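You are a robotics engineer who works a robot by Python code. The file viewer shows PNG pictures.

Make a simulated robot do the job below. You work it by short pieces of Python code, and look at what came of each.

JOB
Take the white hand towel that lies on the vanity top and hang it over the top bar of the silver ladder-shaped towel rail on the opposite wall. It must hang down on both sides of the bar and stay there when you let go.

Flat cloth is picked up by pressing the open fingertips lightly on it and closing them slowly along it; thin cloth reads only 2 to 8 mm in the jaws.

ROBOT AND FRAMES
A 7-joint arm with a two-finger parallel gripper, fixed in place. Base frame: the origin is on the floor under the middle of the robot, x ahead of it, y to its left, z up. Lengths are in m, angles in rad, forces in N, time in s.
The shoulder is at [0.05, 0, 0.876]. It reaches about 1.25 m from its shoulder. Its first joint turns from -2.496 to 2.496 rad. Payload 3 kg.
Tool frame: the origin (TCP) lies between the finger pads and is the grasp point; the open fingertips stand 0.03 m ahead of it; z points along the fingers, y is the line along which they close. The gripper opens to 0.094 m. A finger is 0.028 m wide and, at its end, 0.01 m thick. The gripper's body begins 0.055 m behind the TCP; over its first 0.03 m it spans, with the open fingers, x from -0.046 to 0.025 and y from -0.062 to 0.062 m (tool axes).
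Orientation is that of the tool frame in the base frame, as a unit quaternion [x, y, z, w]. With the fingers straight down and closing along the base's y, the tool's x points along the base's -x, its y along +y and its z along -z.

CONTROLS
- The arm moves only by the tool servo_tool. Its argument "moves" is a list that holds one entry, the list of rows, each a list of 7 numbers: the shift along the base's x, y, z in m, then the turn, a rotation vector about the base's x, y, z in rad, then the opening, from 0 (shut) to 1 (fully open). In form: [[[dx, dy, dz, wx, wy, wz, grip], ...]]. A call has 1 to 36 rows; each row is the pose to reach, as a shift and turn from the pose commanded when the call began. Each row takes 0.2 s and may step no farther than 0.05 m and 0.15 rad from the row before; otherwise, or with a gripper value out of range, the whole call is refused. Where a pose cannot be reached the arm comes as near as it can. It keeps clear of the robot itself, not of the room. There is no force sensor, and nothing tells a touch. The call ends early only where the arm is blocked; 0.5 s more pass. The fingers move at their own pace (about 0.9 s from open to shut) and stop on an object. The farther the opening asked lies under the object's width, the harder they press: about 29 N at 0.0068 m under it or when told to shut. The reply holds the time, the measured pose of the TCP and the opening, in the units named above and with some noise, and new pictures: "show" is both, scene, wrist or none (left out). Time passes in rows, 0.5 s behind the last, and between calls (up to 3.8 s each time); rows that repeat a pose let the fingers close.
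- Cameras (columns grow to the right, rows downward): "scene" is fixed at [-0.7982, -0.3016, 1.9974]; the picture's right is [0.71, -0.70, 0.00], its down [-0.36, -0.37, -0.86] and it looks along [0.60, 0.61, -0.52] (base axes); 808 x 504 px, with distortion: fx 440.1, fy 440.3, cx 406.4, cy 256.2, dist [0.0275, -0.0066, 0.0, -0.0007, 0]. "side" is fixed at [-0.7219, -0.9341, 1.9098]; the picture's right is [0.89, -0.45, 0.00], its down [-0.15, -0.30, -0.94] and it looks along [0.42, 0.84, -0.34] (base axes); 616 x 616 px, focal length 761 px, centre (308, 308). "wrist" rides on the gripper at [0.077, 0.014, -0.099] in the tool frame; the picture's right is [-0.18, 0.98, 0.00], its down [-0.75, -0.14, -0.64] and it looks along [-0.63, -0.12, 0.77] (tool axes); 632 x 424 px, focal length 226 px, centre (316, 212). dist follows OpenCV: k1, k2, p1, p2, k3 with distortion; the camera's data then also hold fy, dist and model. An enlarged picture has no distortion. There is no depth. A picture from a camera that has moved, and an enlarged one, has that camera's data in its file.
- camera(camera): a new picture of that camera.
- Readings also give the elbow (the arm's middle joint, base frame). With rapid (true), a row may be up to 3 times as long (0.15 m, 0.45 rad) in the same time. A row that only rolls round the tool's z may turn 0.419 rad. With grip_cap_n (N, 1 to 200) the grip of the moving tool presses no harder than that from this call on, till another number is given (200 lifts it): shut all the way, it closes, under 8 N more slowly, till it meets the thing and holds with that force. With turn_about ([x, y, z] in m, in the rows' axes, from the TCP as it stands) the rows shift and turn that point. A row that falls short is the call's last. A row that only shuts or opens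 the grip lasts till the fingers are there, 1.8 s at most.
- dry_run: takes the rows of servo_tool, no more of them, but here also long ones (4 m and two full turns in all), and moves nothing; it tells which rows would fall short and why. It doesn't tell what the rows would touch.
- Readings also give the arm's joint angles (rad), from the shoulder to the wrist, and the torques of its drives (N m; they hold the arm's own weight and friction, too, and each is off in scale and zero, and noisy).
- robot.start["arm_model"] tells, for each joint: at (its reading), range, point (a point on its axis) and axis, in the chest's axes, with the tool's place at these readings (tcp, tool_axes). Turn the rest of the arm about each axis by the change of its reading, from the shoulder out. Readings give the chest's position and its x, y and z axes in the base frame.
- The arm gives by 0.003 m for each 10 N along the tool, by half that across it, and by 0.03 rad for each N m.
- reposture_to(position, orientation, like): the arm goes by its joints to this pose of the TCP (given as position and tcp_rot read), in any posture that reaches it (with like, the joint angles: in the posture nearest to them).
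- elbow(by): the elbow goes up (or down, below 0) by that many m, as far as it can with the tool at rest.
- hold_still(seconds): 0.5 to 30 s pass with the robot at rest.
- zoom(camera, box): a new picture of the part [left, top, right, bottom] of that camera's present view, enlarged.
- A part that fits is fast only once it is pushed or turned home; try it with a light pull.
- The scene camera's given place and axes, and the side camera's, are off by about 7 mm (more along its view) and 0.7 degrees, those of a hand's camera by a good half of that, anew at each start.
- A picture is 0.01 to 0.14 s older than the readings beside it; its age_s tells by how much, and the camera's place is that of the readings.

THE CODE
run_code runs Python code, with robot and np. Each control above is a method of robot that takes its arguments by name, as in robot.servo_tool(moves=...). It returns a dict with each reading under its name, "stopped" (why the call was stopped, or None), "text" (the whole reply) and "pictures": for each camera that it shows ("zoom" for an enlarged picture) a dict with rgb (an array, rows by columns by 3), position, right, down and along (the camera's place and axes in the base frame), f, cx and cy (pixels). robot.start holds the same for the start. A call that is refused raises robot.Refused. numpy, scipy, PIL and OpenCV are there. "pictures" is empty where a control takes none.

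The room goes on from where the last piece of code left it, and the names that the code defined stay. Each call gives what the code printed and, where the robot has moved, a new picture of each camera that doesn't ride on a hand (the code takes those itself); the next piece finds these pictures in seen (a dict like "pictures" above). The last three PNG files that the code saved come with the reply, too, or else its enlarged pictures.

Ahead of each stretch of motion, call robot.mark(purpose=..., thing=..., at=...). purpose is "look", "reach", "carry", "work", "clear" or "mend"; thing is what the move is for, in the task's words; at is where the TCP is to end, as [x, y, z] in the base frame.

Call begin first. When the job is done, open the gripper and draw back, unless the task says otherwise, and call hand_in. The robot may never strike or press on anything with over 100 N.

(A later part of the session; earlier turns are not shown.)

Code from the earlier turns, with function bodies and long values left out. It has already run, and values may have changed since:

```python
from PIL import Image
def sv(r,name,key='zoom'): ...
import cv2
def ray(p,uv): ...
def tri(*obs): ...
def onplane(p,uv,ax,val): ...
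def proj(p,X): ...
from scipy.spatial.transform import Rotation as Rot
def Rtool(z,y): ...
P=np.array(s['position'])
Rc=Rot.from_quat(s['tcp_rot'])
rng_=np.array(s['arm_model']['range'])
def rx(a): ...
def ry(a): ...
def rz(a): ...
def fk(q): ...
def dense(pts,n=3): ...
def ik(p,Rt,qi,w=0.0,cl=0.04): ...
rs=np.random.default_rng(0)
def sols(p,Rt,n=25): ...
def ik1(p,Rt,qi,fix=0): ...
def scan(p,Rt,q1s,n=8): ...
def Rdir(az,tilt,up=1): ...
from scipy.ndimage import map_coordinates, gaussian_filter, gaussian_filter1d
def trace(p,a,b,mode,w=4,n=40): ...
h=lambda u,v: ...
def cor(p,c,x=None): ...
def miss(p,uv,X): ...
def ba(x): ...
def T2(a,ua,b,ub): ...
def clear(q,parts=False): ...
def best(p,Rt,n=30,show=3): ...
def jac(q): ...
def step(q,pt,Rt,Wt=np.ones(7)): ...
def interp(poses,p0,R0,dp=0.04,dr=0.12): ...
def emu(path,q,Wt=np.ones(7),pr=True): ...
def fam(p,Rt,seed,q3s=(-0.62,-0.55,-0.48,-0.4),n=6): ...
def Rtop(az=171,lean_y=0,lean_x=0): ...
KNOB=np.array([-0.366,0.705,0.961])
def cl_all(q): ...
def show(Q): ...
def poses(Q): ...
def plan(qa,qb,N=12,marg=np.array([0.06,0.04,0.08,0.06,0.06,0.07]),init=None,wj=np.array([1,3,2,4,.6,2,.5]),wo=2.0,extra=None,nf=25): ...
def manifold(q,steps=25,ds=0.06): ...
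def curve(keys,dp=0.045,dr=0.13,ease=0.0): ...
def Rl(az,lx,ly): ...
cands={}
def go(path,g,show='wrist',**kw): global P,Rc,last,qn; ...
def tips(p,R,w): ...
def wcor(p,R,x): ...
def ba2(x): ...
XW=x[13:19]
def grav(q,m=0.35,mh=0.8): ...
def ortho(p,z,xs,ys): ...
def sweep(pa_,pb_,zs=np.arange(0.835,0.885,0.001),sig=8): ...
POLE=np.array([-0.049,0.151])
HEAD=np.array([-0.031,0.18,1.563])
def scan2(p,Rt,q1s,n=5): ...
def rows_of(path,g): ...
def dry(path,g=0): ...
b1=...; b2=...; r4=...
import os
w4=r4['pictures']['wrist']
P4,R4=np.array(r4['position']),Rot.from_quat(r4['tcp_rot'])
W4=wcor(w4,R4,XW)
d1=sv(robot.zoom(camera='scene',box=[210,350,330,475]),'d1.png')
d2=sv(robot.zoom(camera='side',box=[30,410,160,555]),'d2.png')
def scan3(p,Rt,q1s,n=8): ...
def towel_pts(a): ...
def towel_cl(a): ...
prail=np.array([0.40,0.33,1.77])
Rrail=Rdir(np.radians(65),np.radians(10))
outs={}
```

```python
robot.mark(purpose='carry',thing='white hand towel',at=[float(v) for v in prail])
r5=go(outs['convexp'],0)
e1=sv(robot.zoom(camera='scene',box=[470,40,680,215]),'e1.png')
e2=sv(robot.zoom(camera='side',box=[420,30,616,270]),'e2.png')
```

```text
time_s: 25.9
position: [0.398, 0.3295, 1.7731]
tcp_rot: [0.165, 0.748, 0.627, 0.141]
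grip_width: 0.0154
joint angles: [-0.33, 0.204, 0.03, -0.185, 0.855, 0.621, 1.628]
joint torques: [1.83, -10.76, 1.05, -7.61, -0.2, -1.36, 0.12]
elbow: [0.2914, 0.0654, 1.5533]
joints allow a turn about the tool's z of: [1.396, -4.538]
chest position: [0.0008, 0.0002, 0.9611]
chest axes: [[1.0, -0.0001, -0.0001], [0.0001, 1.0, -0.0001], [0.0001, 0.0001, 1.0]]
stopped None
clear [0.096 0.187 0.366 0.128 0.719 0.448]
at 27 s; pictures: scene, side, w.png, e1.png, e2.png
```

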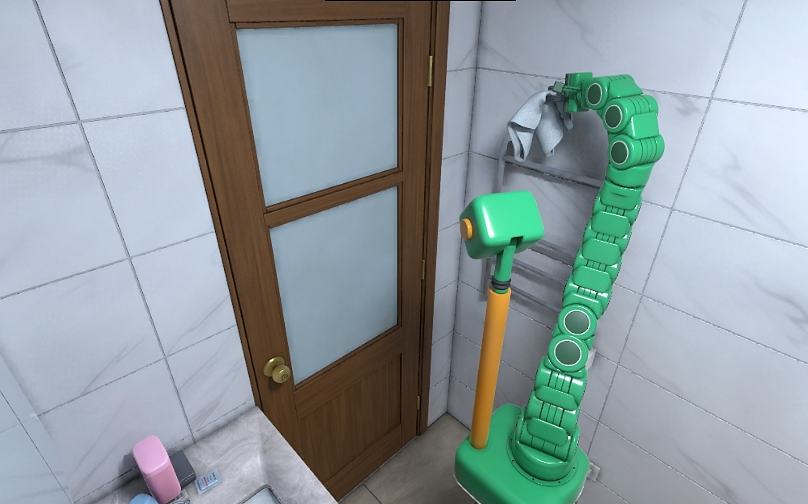

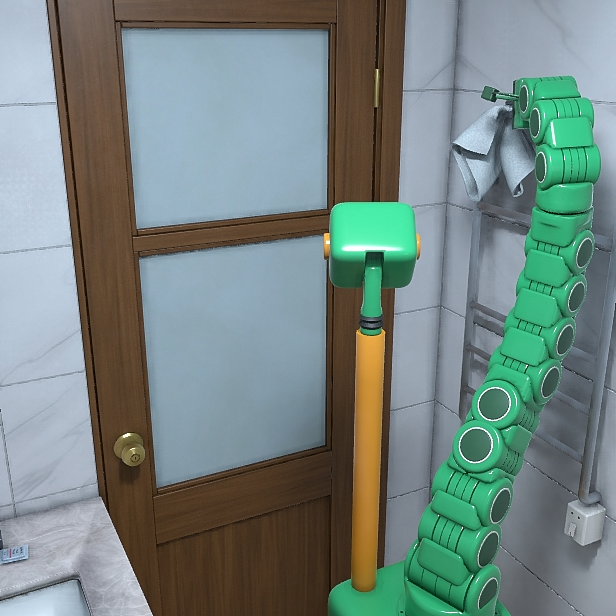

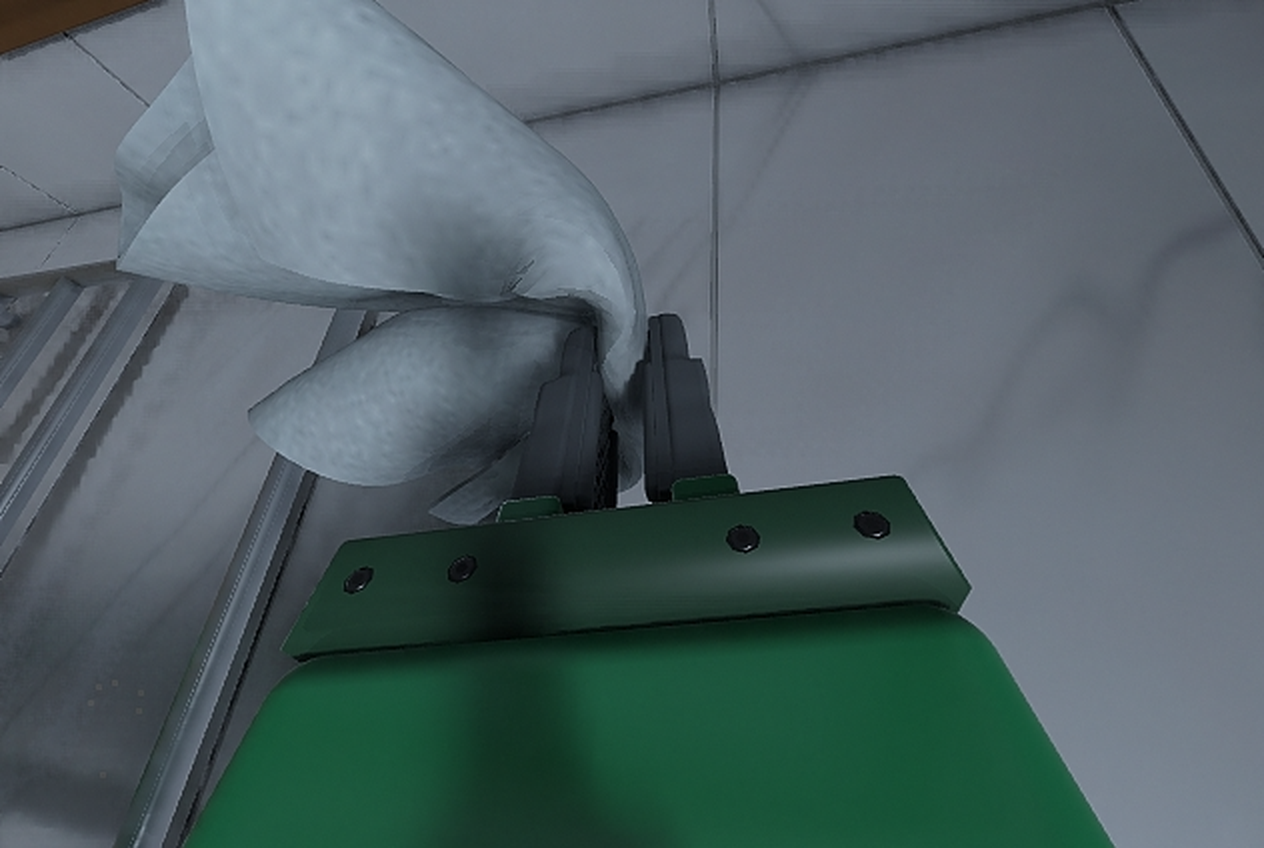

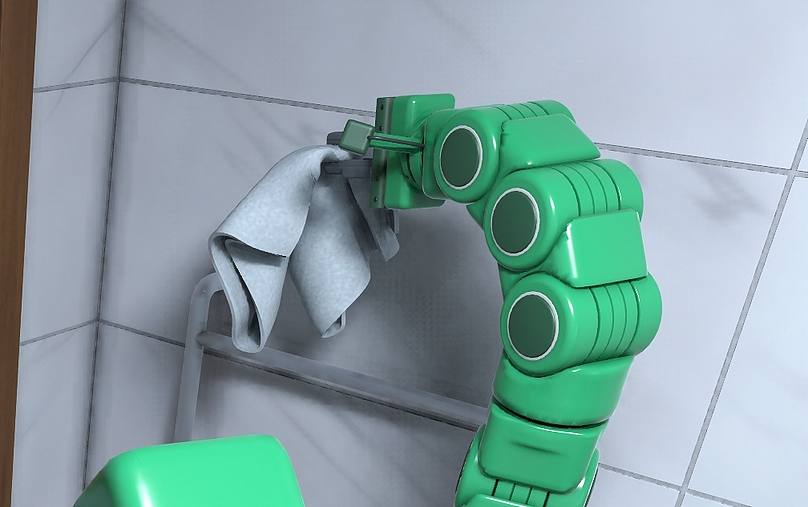

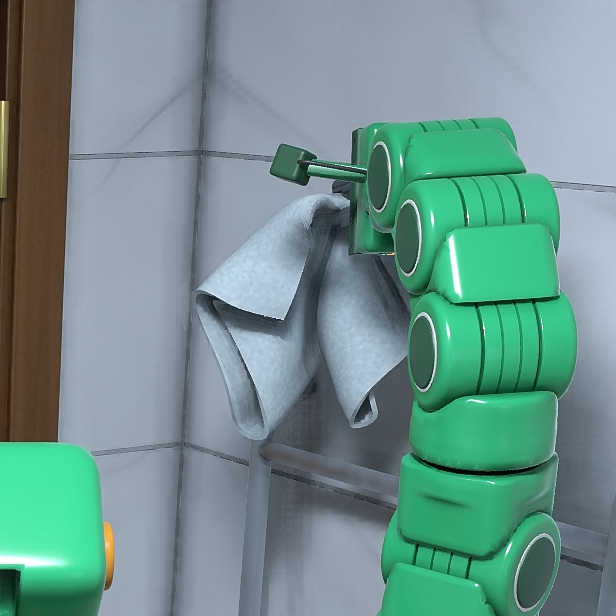

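```python
w5=r5['pictures']['wrist'];P5,R5=np.array(r5['position']),Rot.from_quat(r5['tcp_rot']);W5=wcor(w5,R5,XW)
E1,E2=cor(e1,'scene'),cor(e2,'side')
print('tip',P5+R5.apply([0,0,0.03]))
print('near bottom',tri((E1,(250,351)),(E2,(255,438))),tri((E1,(250,351)),(E2,(255,438)),(W5,h(118,170))))
print('near fold',tri((E1,(210,240)),(E2,(194,293))))
print('near top corner',tri((E1,(286,257)),(E2,(283,320))),tri((E1,(286,257)),(E2,(283,320)),(W5,h(116,266))))
print('far bottom',tri((E1,(324,336)),(E2,(353,427))),tri((E1,(324,336)),(E2,(353,427)),(W5,h(248,411))))
print('far fold',tri((E1,(370,277)),(E2,(407,355))))
print('far top corner',tri((E1,(387,261)),(W5,h(428,513))))
print('cam',R5.inv().apply(tri((E1,(355,137)),(E2,(291,164)))[0]-P5))
im=cv2.resize(W5['rgb'],None,fx=2,fy=2,interpolation=cv2.INTER_CUBIC);im=np.clip(im*1.5,0,255).astype(np.uint8)
for y in np.arange(0.11,0.55,0.02):
    u=(proj(W5,[0.497,y,1.52])+.5)*2-.5;cv2.circle(im,tuple(np.round(u).astype(int)),2,(255,0,0),-1)
for y in np.arange(0.11,0.73,0.02):
    u=(proj(W5,[0.548,y,1.788])+.5)*2-.5;cv2.circle(im,tuple(np.round(u).astype(int)),2,(255,255,0),-1)
Image.fromarray(im).save('w.png')
f1=sv(robot.zoom(camera='scene',box=[490,70,610,175]),'f1.png')
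f2=sv(robot.zoom(camera='side',box=[440,85,570,215]),'f2.png')
```

```text
tip [0.41053865 0.35625084 1.76788707]
near bottom (array([0.3616, 0.3887, 1.5714]), [0.0, 0.0]) (array([0.3612, 0.4   , 1.5729]), [0.0104, 0.0081, 0.0182])
near fold (array([0.3098, 0.4203, 1.6919]), [0.0028, 0.0028])
near top corner (array([0.3613, 0.3637, 1.6751]), [0.0006, 0.0006]) (array([0.3316, 0.3375, 1.6815]), [0.0085, 0.0062, 0.004])
far bottom (array([0.4312, 0.3448, 1.5828]), [0.0003, 0.0003]) (array([0.4293, 0.3462, 1.5826]), [0.0023, 0.0023, 0.0045])
far fold (array([0.462 , 0.3213, 1.645 ]), [0.0002, 0.0002])
far top corner (array([0.4683, 0.3119, 1.6614]), [0.0025, 0.0025])
cam [ 0.08251383  0.01784971 -0.1108068 ]
at 28 s; pictures: w.png, f1.png, f2.png
```

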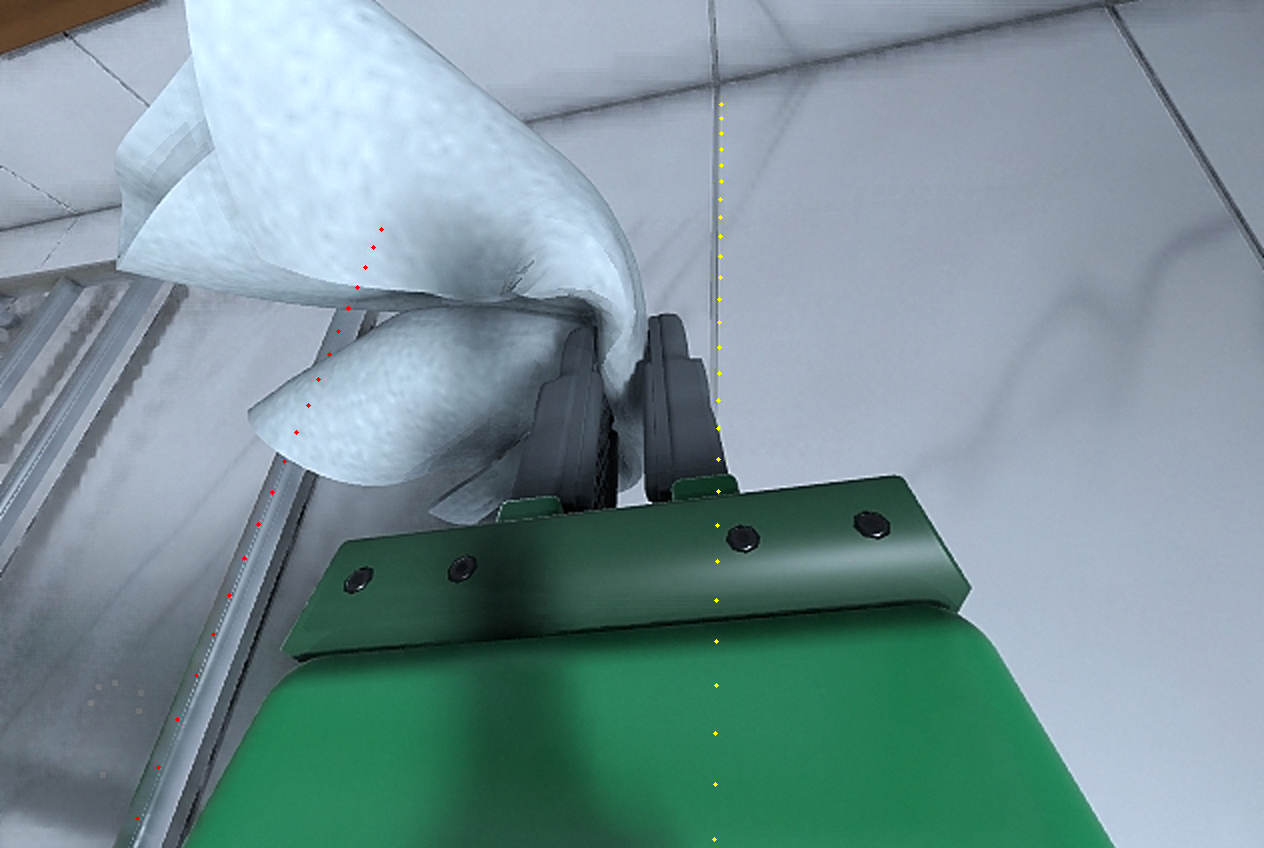

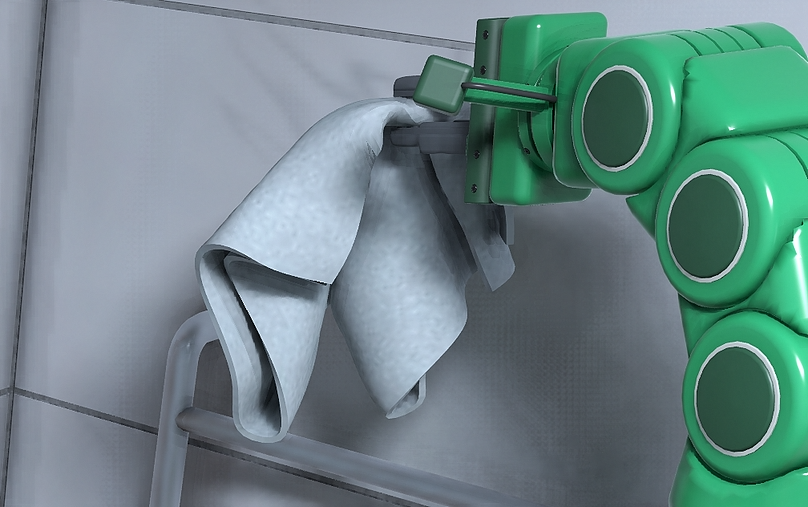

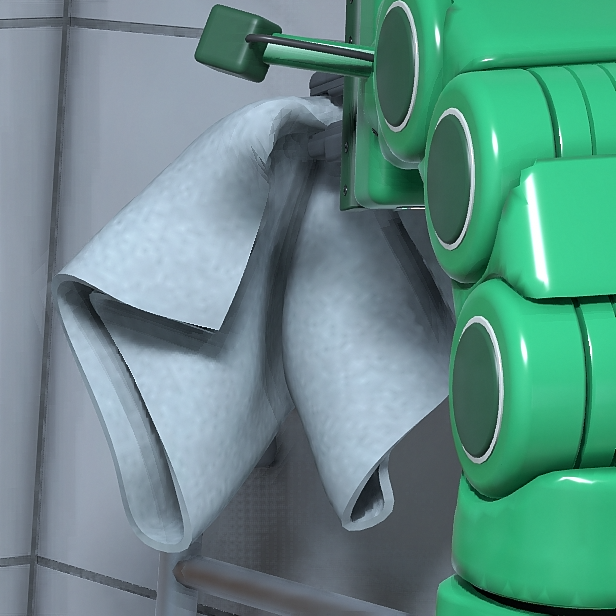

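```python
F1,F2=cor(f1,'scene'),cor(f2,'side')
def prep(p):
    g=p['rgb'].astype(np.float32).mean(2);return np.clip(gaussian_filter(g,1.0)-gaussian_filter(g,4),-3,3)
def stereo(A,B,mask,ds,sig=7):
    H,Wd=A['rgb'].shape[:2];u,v=np.meshgrid(np.arange(Wd),np.arange(H))
    dirs=A['along']+((u-A['cx'])/A['f'])[...,None]*A['right']+((v-A['cy'])/A['f'])[...,None]*A['down']
    a=prep(A);b=prep(B);bestc=np.full((H,Wd),-1.);bd=np.zeros((H,Wd));aa=cv2.GaussianBlur(a*a,(0,0),sig)
    for off in (-2,-1,0,1,2):
      for d in ds:
        V=A['position']+dirs*d-B['position'];z=V@B['along']
        bb=cv2.remap(b,(B['cx']+B['f']*(V@B['right'])/z).astype(np.float32),(B['cy']+off*1.5+B['f']*(V@B['down'])/z).astype(np.float32),cv2.INTER_LINEAR)
        c=cv2.GaussianBlur(a*bb,(0,0),sig)/np.sqrt(aa*cv2.GaussianBlur(bb*bb,(0,0),sig)+1e-4);k=c>bestc;bestc[k]=c[k];bd[k]=d
    return A['position']+dirs*bd[...,None],bestc
d0=(np.array([0.41,0.37,1.67])-F1['position'])@F1['along']
X,C=stereo(F1,F2,None,np.arange(d0-0.09,d0+0.12,0.0015))
for uv in [(250,230),(300,200),(310,250),(340,150),(280,330),(300,320),(290,380),(345,300),(360,270),(380,230),(400,190),(390,300),(380,360),(420,330),(440,290),(420,240),(480,235)]:
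    print(uv,X[uv[1],uv[0]].round(3),C[uv[1],uv[0]].round(2))
print('junction',tri((F1,(331,293)),(F2,(291,408))))
for sp in [(486,35),(483,71),(477,155),(474,188)]:
    print(min([(round(float(np.linalg.norm(miss(F1,sp,P5+R5.apply([0.0213,yy,-0.063])))),4),miss(F1,sp,P5+R5.apply([0.0213,yy,-0.063])).round(4).tolist()) for yy in(0.0393,0.0217,-0.0217,-0.0393)]))
for xw in (0.545,0.55,0.555): print('tile',xw,onplane(W5,h(715,300),0,xw),onplane(E1,(300,103),0,xw),'corner',onplane(W5,h(716,82),0,xw),onplane(E1,(120,78),0,xw))
for zb in (1.514,1.517,1.52): print('bar',zb,onplane(W5,h(286,480),2,zb),onplane(W5,h(172,750),2,zb),onplane(E1,(350,379),2,zb))
```

```text
(250, 230) [0.316 0.393 1.708] 0.88
(300, 200) [0.338 0.376 1.725] 0.91
(310, 250) [0.339 0.365 1.698] 0.82
(340, 150) [0.354 0.364 1.753] 0.71
(280, 330) [0.355 0.387 1.643] 0.89
(300, 320) [0.366 0.381 1.649] 0.72
(290, 380) [0.36  0.377 1.613] 0.52
(345, 300) [0.355 0.346 1.67 ] 0.46
(360, 270) [0.331 0.326 1.695] 0.37
(380, 230) [0.418 0.365 1.697] 0.54
(400, 190) [0.425 0.361 1.721] 0.64
(390, 300) [0.419 0.351 1.658] 0.79
(380, 360) [0.419 0.351 1.62 ] 0.41
(420, 330) [0.425 0.331 1.642] 0.9
(440, 290) [0.44  0.331 1.664] 0.71
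(420, 240) [0.433 0.346 1.693] 0.73
(480, 235) [0.532 0.357 1.678] 0.38
junction (array([0.4556, 0.4155, 1.6343]), [0.0086, 0.0086])
(0.0016, [-0.0005, 0.0005, -0.0015])
(0.001, [-0.0004, 0.0004, -0.0009])
(0.0013, [-0.0005, 0.0006, -0.001])
(0.0014, [-0.0004, 0.0003, -0.0013])
tile 0.545 [0.545  0.4872 1.7851] [0.545  0.4815 1.788 ] corner [0.545  0.739  1.7831] [0.545  0.7307 1.7881]
tile 0.55 [0.55   0.4913 1.7847] [0.55   0.4844 1.7872] corner [0.55   0.748  1.7826] [0.55   0.7346 1.7873]
tile 0.555 [0.555  0.4954 1.7843] [0.555  0.4873 1.7864] corner [0.555  0.7569 1.7821] [0.555  0.7384 1.7865]
bar 1.514 [0.5072 0.3407 1.514 ] [0.505  0.1946 1.514 ] [0.5168 0.3489 1.514 ]
bar 1.517 [0.505 0.34  1.517] [0.5027 0.1954 1.517 ] [0.5087 0.3449 1.517 ]
bar 1.52 [0.5027 0.3393 1.52  ] [0.5005 0.1962 1.52  ] [0.5006 0.3409 1.52  ]
at 28 s; pictures: none, as the robot has not moved
```

```python
def tp(tip,az,tilt):
    R=Rdir(np.radians(az),np.radians(tilt));return (np.array(tip,float)-R.apply([0,0,0.03]),R)
def cl_rail(q):
    p,R,pts=fk(q);X=dense(pts[1:-1],4);X=np.r_[X,[pts[-2]]];r=np.full(len(X),0.06);r[-5:]=0.05
    G=p+np.array([[sx,sy,z] for sx in np.linspace(-0.046,0.025,5) for sy in(-0.062,0,0.062) for z in(-0.055,-0.085,-0.11)]+[[sx,sy,z] for sx in(-.014,.014) for sy in(-.02,.02) for z in(0.03,0,-0.03)])@R.T
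    A=np.r_[X,G];r=np.r_[r,np.zeros(len(G))]
    wall=(0.55-A[:,0]-r).min()
    bar=(np.linalg.norm(A-np.c_[np.full(len(A),0.503),np.clip(A[:,1],0.11,0.55),np.full(len(A),1.518)],axis=1)-0.01-r).min()
    up=(np.linalg.norm(A-np.c_[np.clip(A[:,0],0.503,0.55),np.full(len(A),0.11),np.clip(A[:,2],0.9,1.578)],axis=1)-0.014-r).min()
    return np.array([wall,bar,up])
k1=[(P,Rc),tp([0.47,0.363,1.755],72,10),tp([0.507,0.365,1.728],76,12)]
k2=[k1[-1],tp([0.505,0.362,1.68],77,14),tp([0.50,0.345,1.635],76,18),tp([0.498,0.315,1.595],74,25),tp([0.498,0.29,1.568],72,30)]
pa1=curve(k1,dp=0.02,dr=0.05,ease=1);pa2=curve(k2,dp=0.02,dr=0.05)
print(len(pa1),len(pa2),dry(pa1+pa2)['text'])
Q=emu(pa1+pa2,qn,pr=False)
for q,(p,R) in zip(Q,pa1+pa2):
    M=manifold(q,steps=30,ds=0.08);print(q.round(2),np.linalg.norm(fk(q)[0]-p).round(3),cl_rail(q).round(3),len(M),np.array([cl_rail(m) for m in M]).min(0).round(3))
```

```text
8 10 would fall short: row 7, 8 (row 7: the arm can't take that pose from this posture; short by 0.005 m and 0.017 rad; another posture of the arm reaches the last pose)
[-0.34  0.21  0.04 -0.19  0.87  0.62  1.63] 0.0 [0.117 0.137 0.131] 61 [0.117 0.136 0.131]
[-0.34  0.21  0.04 -0.18  0.89  0.61  1.59] 0.0 [0.106 0.132 0.126] 61 [0.106 0.132 0.126]
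[-0.35  0.21  0.05 -0.16  0.91  0.6   1.51] 0.0 [0.086 0.126 0.12 ] 61 [0.086 0.126 0.12 ]
[-0.35  0.2   0.06 -0.13  0.93  0.59  1.44] 0.0 [0.067 0.123 0.113] 61 [0.067 0.123 0.113]
[-0.35  0.2   0.06 -0.1   0.95  0.58  1.36] 0.0 [0.049 0.121 0.106] 61 [0.049 0.121 0.106]
[-0.35  0.19  0.07 -0.08  0.96  0.57  1.28] 0.0 [0.032 0.119 0.1  ] 61 [0.032 0.119 0.1  ]
[-0.31  0.17  0.06 -0.04  0.99  0.56  1.2 ] 0.0 [0.021 0.126 0.102] 61 [0.021 0.121 0.098]
[-0.29  0.17  0.05 -0.02  1.    0.55  1.16] 0.002 [0.016 0.13  0.103] 61 [0.016 0.11  0.088]
[-0.28  0.12  0.05  0.06  1.    0.52  1.01] 0.0 [0.015 0.14  0.11 ] 61 [0.015 0.07  0.058]
[-0.28  0.1   0.05  0.1   0.99  0.51  0.91] 0.0 [0.015 0.122 0.098] 61 [0.015 0.069 0.057]
[-0.28  0.08  0.05  0.14  0.98  0.5   0.85] 0.0 [0.016 0.106 0.087] 61 [0.016 0.106 0.084]
[-0.27  0.06  0.05  0.16  0.97  0.49  0.8 ] 0.0 [0.018 0.09  0.077] 61 [0.018 0.09  0.074]
[-0.25  0.05  0.05  0.18  0.95  0.49  0.77] 0.0 [0.02  0.076 0.069] 61 [0.02  0.076 0.066]
[-0.23  0.04  0.05  0.19  0.93  0.5   0.75] 0.0 [0.021 0.064 0.06 ] 59 [0.021 0.064 0.06 ]
[-0.21  0.04  0.05  0.2   0.9   0.51  0.74] 0.0 [0.022 0.055 0.047] 56 [0.022 0.055 0.047]
[-0.19  0.04  0.04  0.2   0.88  0.52  0.74] 0.0 [0.022 0.047 0.035] 55 [0.022 0.047 0.035]
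[-0.17  0.03  0.04  0.21  0.86  0.53  0.74] 0.0 [0.022 0.036 0.022] 53 [0.022 0.036 0.022]
[-0.14  0.03  0.04  0.21  0.83  0.53  0.73] 0.0 [0.021 0.023 0.009] 51 [0.021 0.023 0.009]
at 28 s; pictures: scene, side
```

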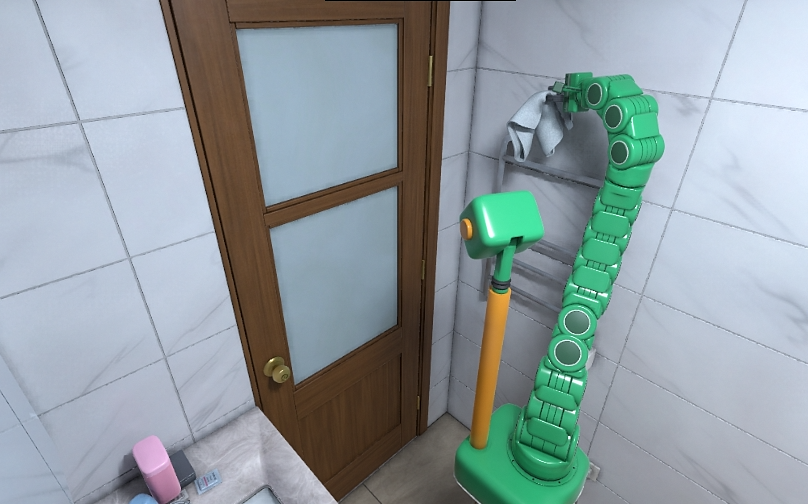

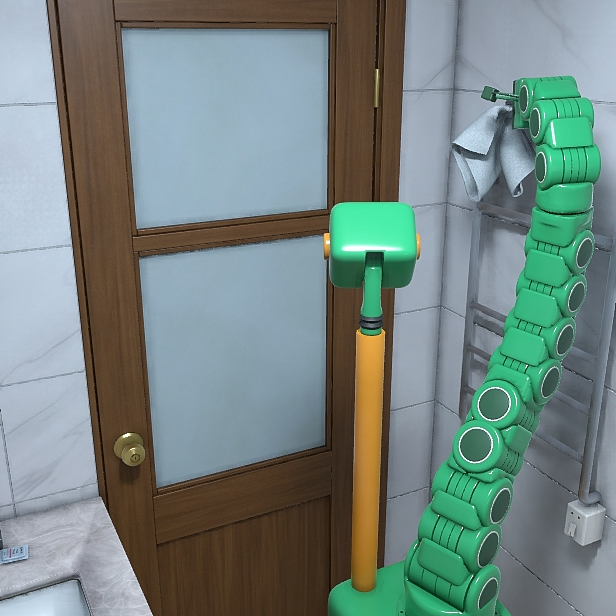

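```python
for tl in [10,9,8,7,6]:
    k1=[(P,Rc),tp([0.472,0.368,1.757],72,tl-1),tp([0.507,0.372,1.728],76,tl)]
    k2=[k1[-1],tp([0.505,0.372,1.68],77,12),tp([0.50,0.36,1.635],76,18),tp([0.498,0.335,1.595],74,26),tp([0.498,0.31,1.568],72,34)]
    pa1=curve(k1,dp=0.02,dr=0.05,ease=1);pa2=curve(k2,dp=0.02,dr=0.05)
    d=dry(pa1+pa2)['text'];print(tl,d)
    if d.startswith('every'): break
if d.startswith('every'):
    robot.mark(purpose='carry',thing='white hand towel',at=[float(v) for v in pa1[-1][0]])
    r6=go(pa1,0);print(cl_rail(qn))
    f1=sv(robot.zoom(camera='scene',box=[500,80,640,200]),'f1.png')
    f2=sv(robot.zoom(camera='side',box=[460,90,610,250]),'f2.png')
```

```text
10 every row is in reach
time_s: 30.5
position: [0.5038, 0.3437, 1.7332]
tcp_rot: [0.094, 0.759, 0.639, 0.079]
grip_width: 0.0154
joint angles: [-0.38, 0.22, 0.084, -0.108, 0.986, 0.576, 1.297]
joint torques: [1.66, -15.24, -0.33, -2.95, 0.62, -1.72, 0.02]
elbow: [0.3552, 0.0551, 1.5282]
joints allow a turn about the tool's z of: [1.92, -4.189]
chest position: [0.0008, 0.0002, 0.9611]
chest axes: [[1.0, -0.0001, -0.0001], [0.0001, 1.0, -0.0001], [0.0001, 0.0001, 1.0]]
stopped None
clear [0.096 0.235 0.351 0.015 0.719 0.448]
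[0.01309279 0.08408724 0.06694282]
at 31 s; pictures: scene, side, w.png, f1.png, f2.png
```

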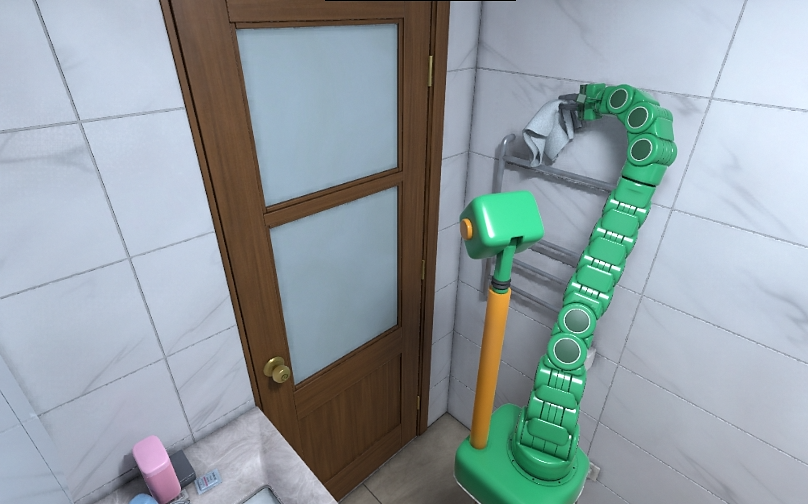

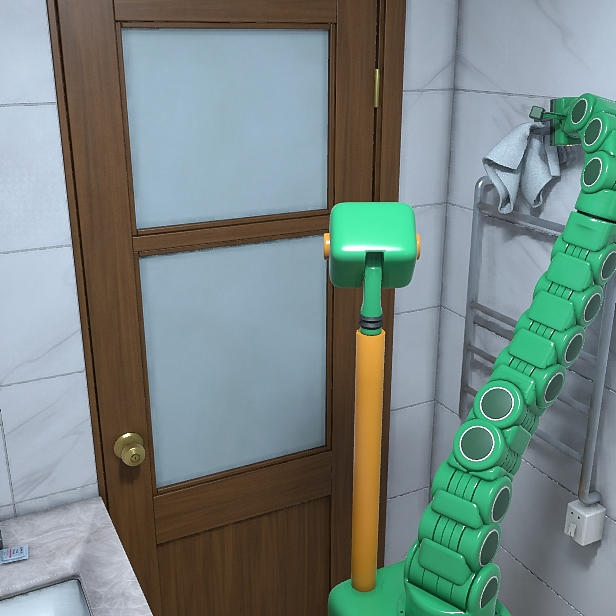

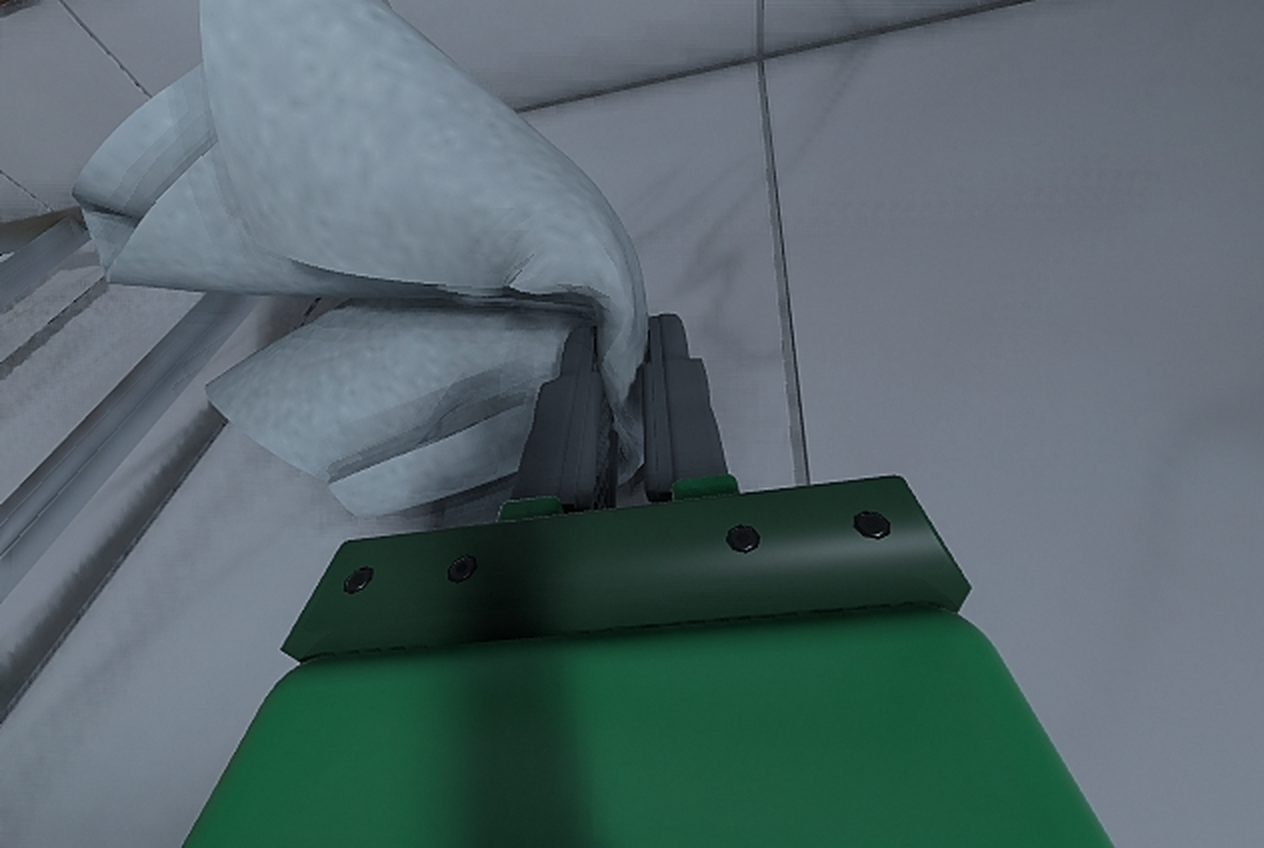

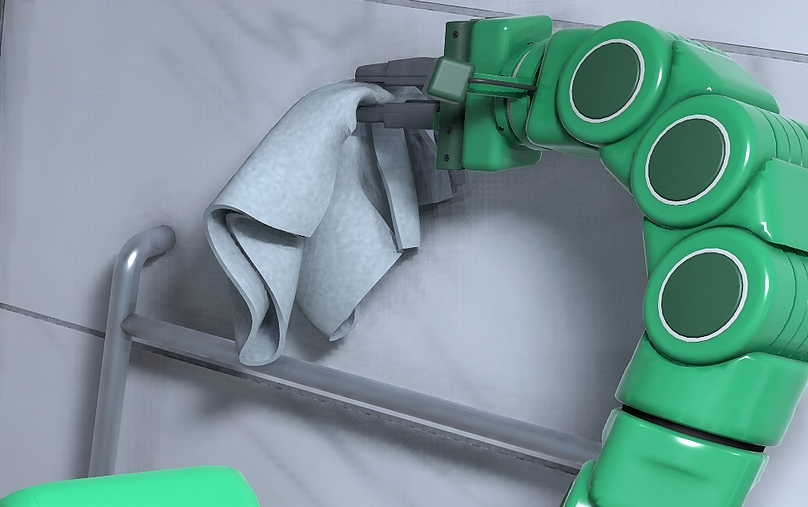

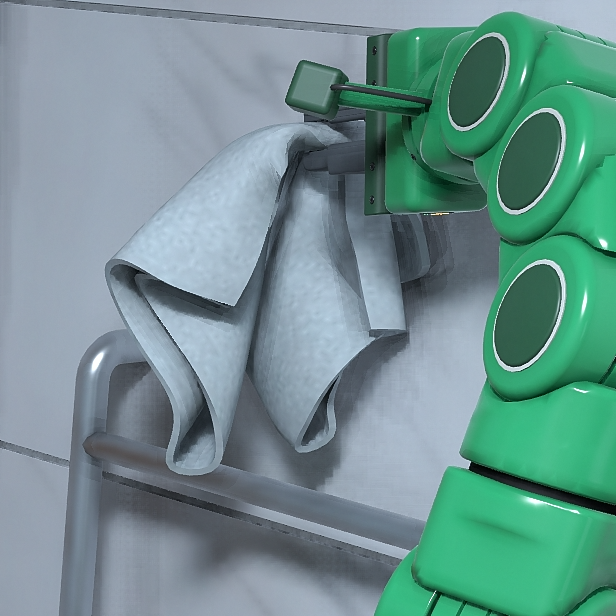

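```python
def cams(r):
    Pm,Rm=np.array(r['position']),Rot.from_quat(r['tcp_rot']);print('tip',(Pm+Rm.apply([0,0,0.03])).round(3))
    return cor(f1,'scene'),cor(f2,'side'),wcor(r['pictures']['wrist'],Rm,XW)
F1,F2,W6=cams(r6)
print('far bottom',tri((F1,(330,340)),(F2,(298,451))),tri((F1,(330,340)),(F2,(298,451)),(W6,h(206,387))))
print('near bottom',tri((F1,(258,365)),(F2,(192,474))))
print('far top',tri((F1,(420,246)),(F2,(406,333))),tri((F1,(420,246)),(F2,(406,333)),(W6,h(355,516))))
for zb in (1.516,1.518,1.52): print('bar',zb,onplane(W6,h(120,415),2,zb),onplane(W6,h(20,520),2,zb),onplane(F1,(400,401),2,zb))
print('bar',tri((F1,(125,323)),(F2,(88,444))))
print('tile',tri((W6,h(785,330)),(F1,(450,8))),[onplane(W6,h(800,450),0,xw) for xw in (0.545,0.55,0.555)])
```

```text
tip [0.511 0.372 1.728]
far bottom (array([0.5065, 0.363 , 1.5481]), [0.0002, 0.0002]) (array([0.5048, 0.363 , 1.5485]), [0.0009, 0.0012, 0.002])
near bottom (array([0.4491, 0.3881, 1.535 ]), [0.0002, 0.0002])
far top (array([0.5439, 0.3245, 1.6212]), [0.0005, 0.0005]) (array([0.5373, 0.3215, 1.6221]), [0.0015, 0.0023, 0.0028])
bar 1.516 [0.5015 0.3499 1.516 ] [0.5013 0.3037 1.516 ] [0.509 0.299 1.516]
bar 1.518 [0.5007 0.3493 1.518 ] [0.5005 0.3034 1.518 ] [0.5036 0.2965 1.518 ]
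bar 1.52 [0.5    0.3486 1.52  ] [0.4997 0.3031 1.52  ] [0.4983 0.294  1.52  ]
bar (array([0.4958, 0.5409, 1.5208]), [0.0005, 0.0005])
tile (array([0.4501, 0.3035, 1.7863]), [0.018, 0.018]) [array([0.545 , 0.3563, 1.7834]), array([0.55  , 0.3594, 1.784 ]), array([0.555 , 0.3625, 1.7846])]
at 31 s; pictures: none, as the robot has not moved
```

```python
def tp(tip,az,tilt,roll=0):
    R=Rdir(np.radians(az),np.radians(tilt))*Rot.from_euler('z',np.radians(roll));return (np.array(tip,float)-R.apply([0,0,0.03]),R)
print('down dir with roll -6',tp([0,0,0],66,10,-6)[1].apply([0,-1,0]).round(2))
k=[(P,Rc),tp([0.512,0.374,1.712],69,10,-4),tp([0.512,0.375,1.675],67,11,-6)]
pa=curve(k,dp=0.011,dr=0.035,ease=1)
k2=[k[-1],tp([0.504,0.365,1.635],74,18),tp([0.498,0.335,1.595],74,26),tp([0.498,0.31,1.568],72,34)]
d=dry(pa+curve(k2))['text'];print(len(pa),d)
Q=emu(pa,qn,pr=False);print(np.array([cl_rail(q) for q in Q]).min(0))
if d.startswith('every') and tp([0,0,0],66,10,-6)[1].apply([0,-1,0])[0]>0:
    robot.mark(purpose='carry',thing='white hand towel',at=[float(v) for v in pa[-1][0]])
    r7=go(pa,0);print(cl_rail(qn))
    f1=sv(robot.zoom(camera='scene',box=[500,90,640,210]),'f1.png')
    f2=sv(robot.zoom(camera='side',box=[460,110,610,270]),'f2.png')
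```

```text
down dir with roll -6 [ 0.03 -0.2  -0.98]
10 every row is in reach
[0.01672178 0.03295867 0.02091276]
time_s: 33.7
position: [0.5007, 0.3503, 1.679]
tcp_rot: [0.116, 0.763, 0.616, 0.16]
grip_width: 0.0154
joint angles: [-0.164, 0.319, -0.005, -0.276, 1.023, 0.611, 1.593]
joint torques: [0.96, -16.16, 2.1, -1.52, -0.37, -1.51, -0.06]
elbow: [0.4136, 0.0627, 1.4671]
joints allow a turn about the tool's z of: [1.571, -4.538]
chest position: [0.0008, 0.0002, 0.9611]
chest axes: [[1.0, 0.0, -0.0001], [0.0, 1.0, -0.0001], [0.0001, 0.0001, 1.0]]
stopped None
clear [ 0.096  0.288  0.34  -0.009  0.719  0.448]
[0.02637028 0.03645282 0.02622185]
at 35 s; pictures: scene, side, w.png, f1.png, f2.png
```

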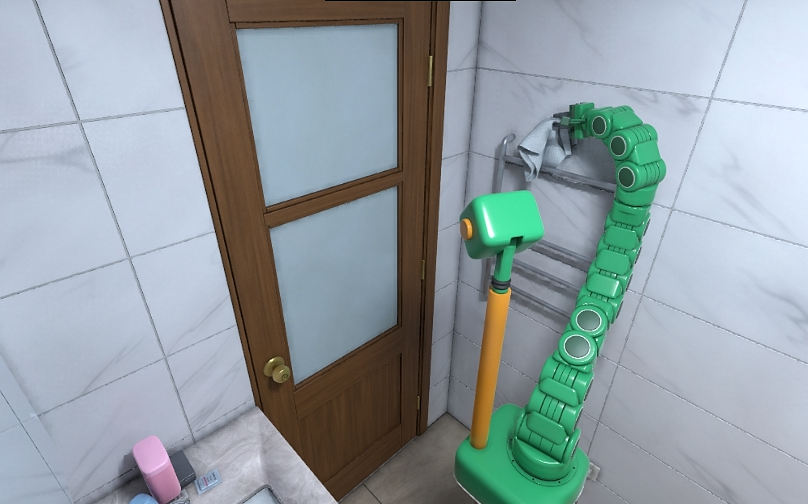

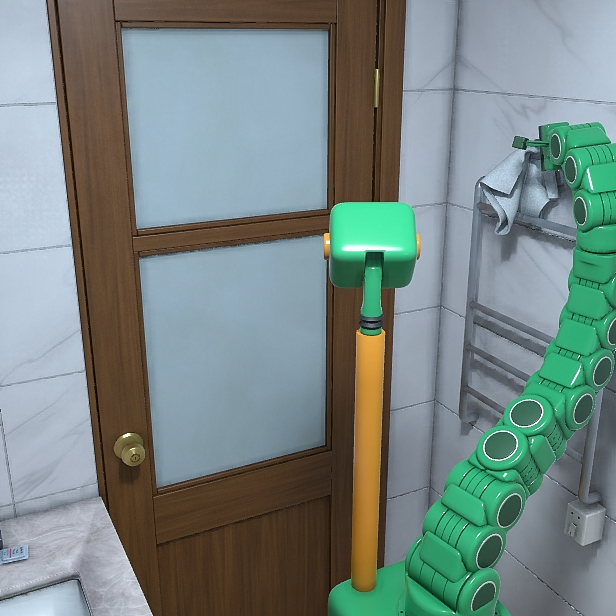

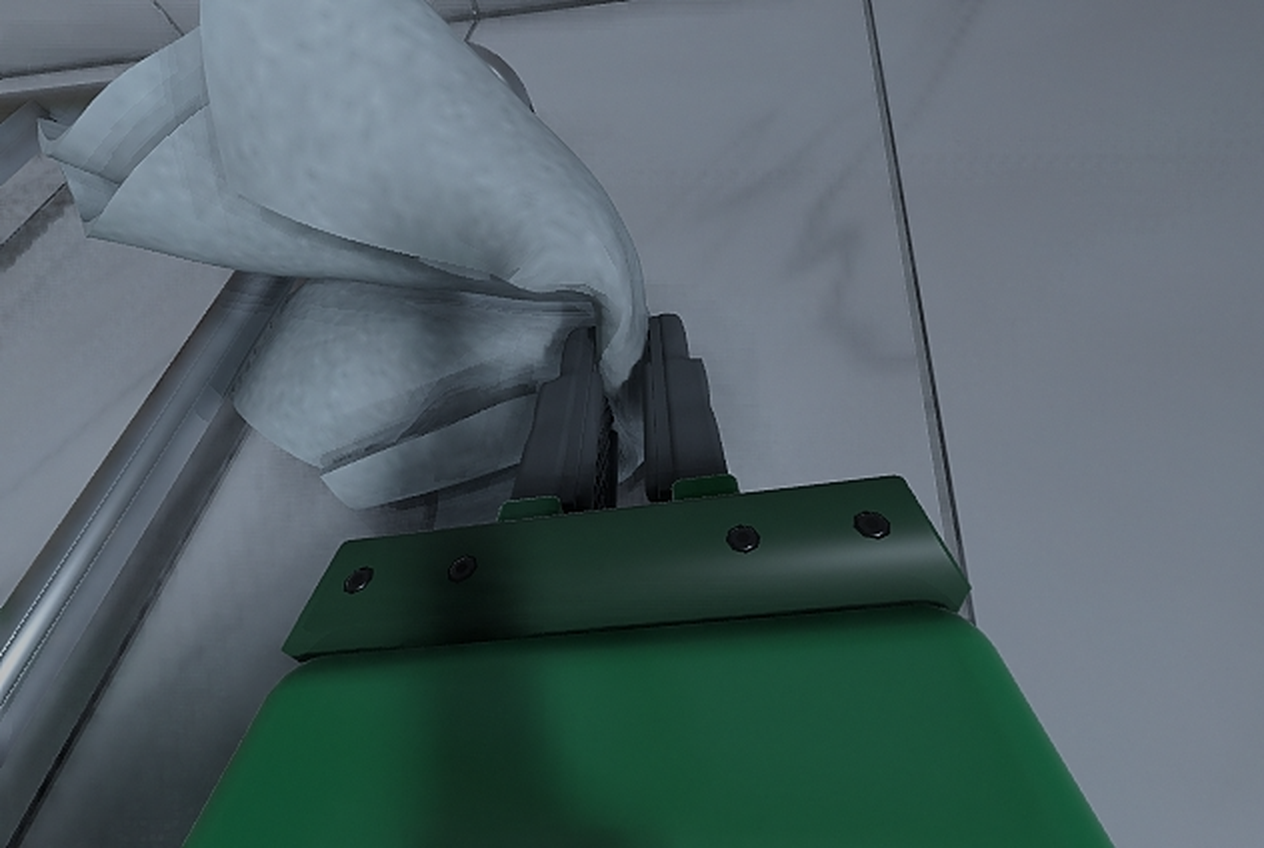

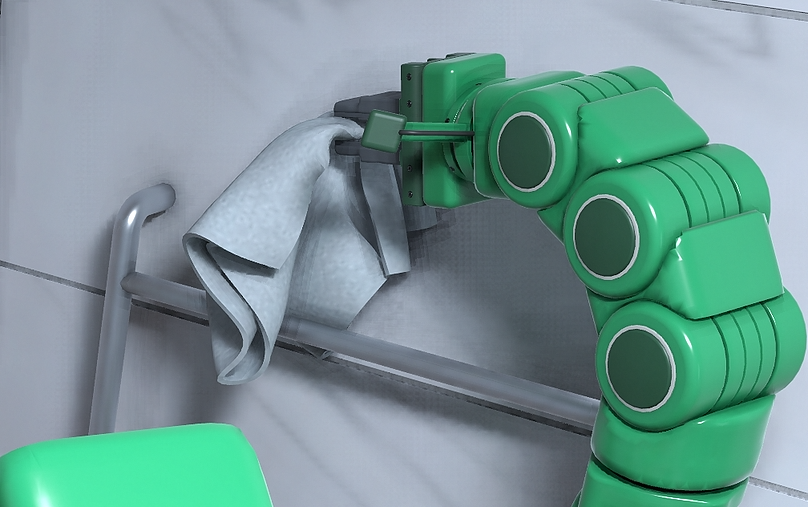

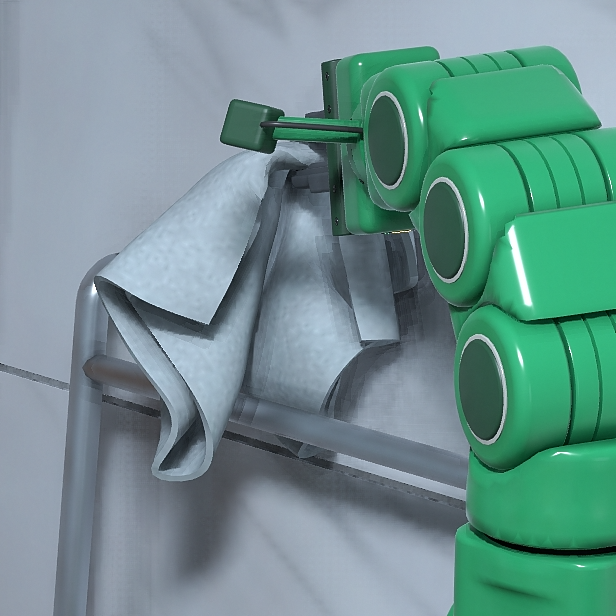

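```python
F1,F2,W7=cams(r7)
print('far bottom',tri((F1,(323,357)),(F2,(303,458))),'near bottom',tri((F1,(233,384)),(F2,(180,481))),'far top',tri((F1,(410,270)),(F2,(400,341))))
def loop(q,sg,steps=90,ds=0.07,every=4):
    p,R,_=fk(q);Rt=Rot.from_matrix(R);qq=q.copy();prev=None;out=[]
    for i in range(steps):
        nv=np.linalg.svd(jac(qq)[2])[2][6];nv=nv*(sg*np.sign(nv[0]) if prev is None else np.sign(nv@prev));prev=nv
        q2=qq+nv*ds
        if (q2<rng_[:,0]).any() or (q2>rng_[:,1]).any(): print('  limit');break
        qq,e=step(q2,p,Rt);out.append(qq)
        if i%every==0: print('  ',qq.round(2),'elbow',fk(qq)[2][9].round(3),cl_rail(qq).round(3),cl_all(qq)[:2].round(3))
    return out
print('+');lp=loop(qn,1,every=5);print('-');lm=loop(qn,-1,steps=40,every=4)
k2=[(P,Rc),tp([0.504,0.365,1.635],74,18),tp([0.498,0.335,1.595],74,26),tp([0.498,0.31,1.568],72,34)]
pa2=curve(k2,dp=0.015,dr=0.05)
for q,(p,R) in zip(emu(pa2,qn,pr=False),pa2): print(q.round(2),np.linalg.norm(fk(q)[0]-p).round(3),cl_rail(q).round(3))
```

```text
tip [0.512 0.377 1.673]
far bottom (array([0.5217, 0.3676, 1.495 ]), [0.0008, 0.0008]) near bottom (array([0.4632, 0.4085, 1.4772]), [0.0004, 0.0004]) far top (array([0.5432, 0.3213, 1.572 ]), [0.0003, 0.0003])
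+
   [-0.1   0.32 -0.03 -0.27  1.04  0.6   1.6 ] elbow [0.414 0.057 1.468] [0.026 0.039 0.03 ] [0.096 0.289]
   [ 0.2   0.29 -0.14 -0.25  1.16  0.54  1.61] elbow [0.402 0.024 1.479] [0.026 0.061 0.056] [0.096 0.289]
   [ 0.48  0.26 -0.22 -0.21  1.33  0.49  1.57] elbow [ 0.377 -0.002  1.494] [0.026 0.09  0.074] [0.096 0.282]
   [ 0.73  0.21 -0.28 -0.18  1.54  0.44  1.48] elbow [ 0.346 -0.017  1.509] [0.026 0.106 0.085] [0.096 0.268]
   [ 0.94  0.17 -0.3  -0.15  1.79  0.41  1.38] elbow [ 0.318 -0.021  1.522] [0.026 0.106 0.091] [0.096 0.249]
   [ 1.15  0.12 -0.32 -0.14  2.04  0.4   1.28] elbow [ 0.294 -0.019  1.532] [0.026 0.106 0.093] [0.096 0.223]
   [ 1.36  0.08 -0.32 -0.13  2.31  0.39  1.19] elbow [ 0.275 -0.014  1.54 ] [0.026 0.106 0.095] [0.096 0.198]
   [ 1.57  0.05 -0.31 -0.13  2.57  0.38  1.11] elbow [ 0.261 -0.009  1.547] [0.026 0.106 0.096] [0.096 0.177]
   [ 1.8   0.02 -0.29 -0.14  2.83  0.38  1.05] elbow [ 0.249 -0.005  1.554] [0.026 0.106 0.097] [0.096 0.161]
  limit
-
   [-0.22  0.32  0.02 -0.28  1.    0.62  1.58] elbow [0.414 0.07  1.465] [0.026 0.035 0.024] [0.096 0.287]
   [-0.46  0.32  0.11 -0.29  0.92  0.65  1.52] elbow [0.406 0.096 1.461] [0.026 0.035 0.023] [0.096 0.279]
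   [-0.69  0.31  0.19 -0.29  0.81  0.68  1.43] elbow [0.39 0.12 1.46] [0.026 0.047 0.039] [0.095 0.267]
  limit
[-0.17  0.32  0.01 -0.27  1.07  0.62  1.6 ] 0.0 [0.026 0.034 0.024]
[-0.18  0.32  0.02 -0.27  1.11  0.63  1.61] 0.0 [0.023 0.032 0.023]
[-0.19  0.32  0.03 -0.26  1.15  0.64  1.62] 0.0 [0.02  0.031 0.022]
[-0.2   0.32  0.04 -0.26  1.19  0.65  1.63] 0.0 [0.019 0.032 0.023]
[-0.2   0.33  0.05 -0.27  1.22  0.67  1.64] 0.0 [0.019 0.035 0.025]
[-0.14  0.33  0.04 -0.27  1.25  0.68  1.65] 0.0 [0.02  0.043 0.033]
[-0.02  0.32 -0.01 -0.26  1.3   0.68  1.66] 0.0 [0.021 0.049 0.048]
[ 0.08  0.32 -0.04 -0.25  1.33  0.68  1.66] 0.0 [0.021 0.04  0.046]
[ 0.17  0.31 -0.07 -0.24  1.36  0.68  1.65] 0.0 [0.021 0.031 0.039]
[ 0.26  0.29 -0.1  -0.23  1.39  0.68  1.64] 0.0 [0.019 0.024 0.032]
at 35 s; pictures: none, as the robot has not moved
```

```python
def worst(path,q):
    Q=emu(path,q,pr=False)
    for q,(p,R) in zip(Q,path):
        M=manifold(q,steps=25,ds=0.06);print((p+R.apply([0,0,0.03])).round(3),q.round(2),cl_rail(q).round(3),len(M),np.array([cl_rail(m) for m in M]).min(0).round(3))
for name,k2 in {'a':[(P,Rc),tp([0.506,0.377,1.638],72,17,-3),tp([0.501,0.352,1.598],73,25),tp([0.499,0.318,1.568],72,33)],
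                'b':[(P,Rc),tp([0.506,0.377,1.638],70,20,-3),tp([0.501,0.352,1.598],70,29),tp([0.499,0.318,1.565],69,37)]}.items():
    pa2=curve(k2,dp=0.018,dr=0.06,ease=1);cands[name]=pa2;print(name,dry(pa2)['text']);worst(pa2,qn)
```

```text
a every row is in reach
[0.511 0.376 1.67 ] [-0.17  0.32  0.   -0.27  1.05  0.62  1.59] [0.025 0.035 0.024] 35 [0.025 0.031 0.019]
[0.51  0.378 1.661] [-0.17  0.32  0.01 -0.27  1.07  0.62  1.59] [0.026 0.032 0.022] 34 [0.026 0.028 0.016]
[0.507 0.378 1.647] [-0.18  0.33  0.01 -0.27  1.11  0.63  1.6 ] [0.024 0.029 0.019] 32 [0.024 0.025 0.013]
[0.505 0.375 1.632] [-0.19  0.33  0.02 -0.27  1.15  0.65  1.61] [0.022 0.028 0.017] 29 [0.022 0.024 0.012]
[0.503 0.367 1.617] [-0.19  0.33  0.03 -0.27  1.17  0.67  1.64] [0.021 0.03  0.019] 27 [0.021 0.028 0.016]
[0.502 0.357 1.603] [-0.13  0.33  0.02 -0.27  1.21  0.68  1.66] [0.02  0.036 0.027] 26 [0.02  0.036 0.027]
[0.5   0.345 1.591] [-0.01  0.32 -0.02 -0.26  1.27  0.68  1.68] [0.02  0.045 0.043] 26 [0.02  0.045 0.043]
[0.5   0.332 1.579] [ 0.11  0.31 -0.06 -0.25  1.32  0.68  1.67] [0.019 0.034 0.051] 26 [0.019 0.034 0.051]
[0.499 0.323 1.572] [ 0.18  0.31 -0.08 -0.24  1.35  0.68  1.66] [0.019 0.027 0.043] 26 [0.019 0.027 0.043]
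[0.499 0.318 1.568] [ 0.22  0.3  -0.1  -0.24  1.36  0.68  1.65] [0.019 0.024 0.038] 26 [0.019 0.024 0.038]
b every row is in reach
[0.511 0.376 1.671] [-0.17  0.32 -0.   -0.27  1.04  0.62  1.59] [0.025 0.036 0.026] 35 [0.025 0.033 0.021]
[0.51  0.378 1.663] [-0.17  0.32  0.   -0.27  1.05  0.62  1.59] [0.027 0.036 0.027] 33 [0.027 0.032 0.022]
[0.508 0.379 1.652] [-0.17  0.31  0.   -0.26  1.07  0.64  1.59] [0.025 0.036 0.028] 31 [0.025 0.033 0.023]
[0.506 0.378 1.64 ] [-0.17  0.31  0.   -0.25  1.08  0.65  1.59] [0.024 0.037 0.029] 29 [0.024 0.033 0.024]
[0.504 0.373 1.628] [-0.18  0.31  0.01 -0.25  1.09  0.67  1.61] [0.023 0.038 0.031] 27 [0.023 0.036 0.028]
[0.503 0.365 1.615] [-0.13  0.31 -0.   -0.25  1.12  0.68  1.63] [0.022 0.042 0.035] 26 [0.022 0.042 0.035]
[0.501 0.355 1.602] [-0.02  0.3  -0.04 -0.24  1.18  0.68  1.65] [0.021 0.052 0.047] 26 [0.021 0.052 0.047]
[0.5   0.344 1.589] [ 0.09  0.29 -0.07 -0.23  1.24  0.68  1.66] [0.02  0.045 0.059] 26 [0.02  0.045 0.059]
[0.5   0.331 1.577] [ 0.2   0.28 -0.1  -0.22  1.29  0.68  1.65] [0.02  0.033 0.056] 26 [0.02  0.033 0.056]
[0.499 0.323 1.569] [ 0.27  0.27 -0.12 -0.21  1.33  0.68  1.64] [0.019 0.025 0.048] 26 [0.019 0.025 0.048]
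[0.499 0.318 1.565] [ 0.31  0.27 -0.13 -0.21  1.35  0.68  1.63] [0.019 0.021 0.044] 26 [0.019 0.021 0.044]
at 35 s; pictures: scene, side
```

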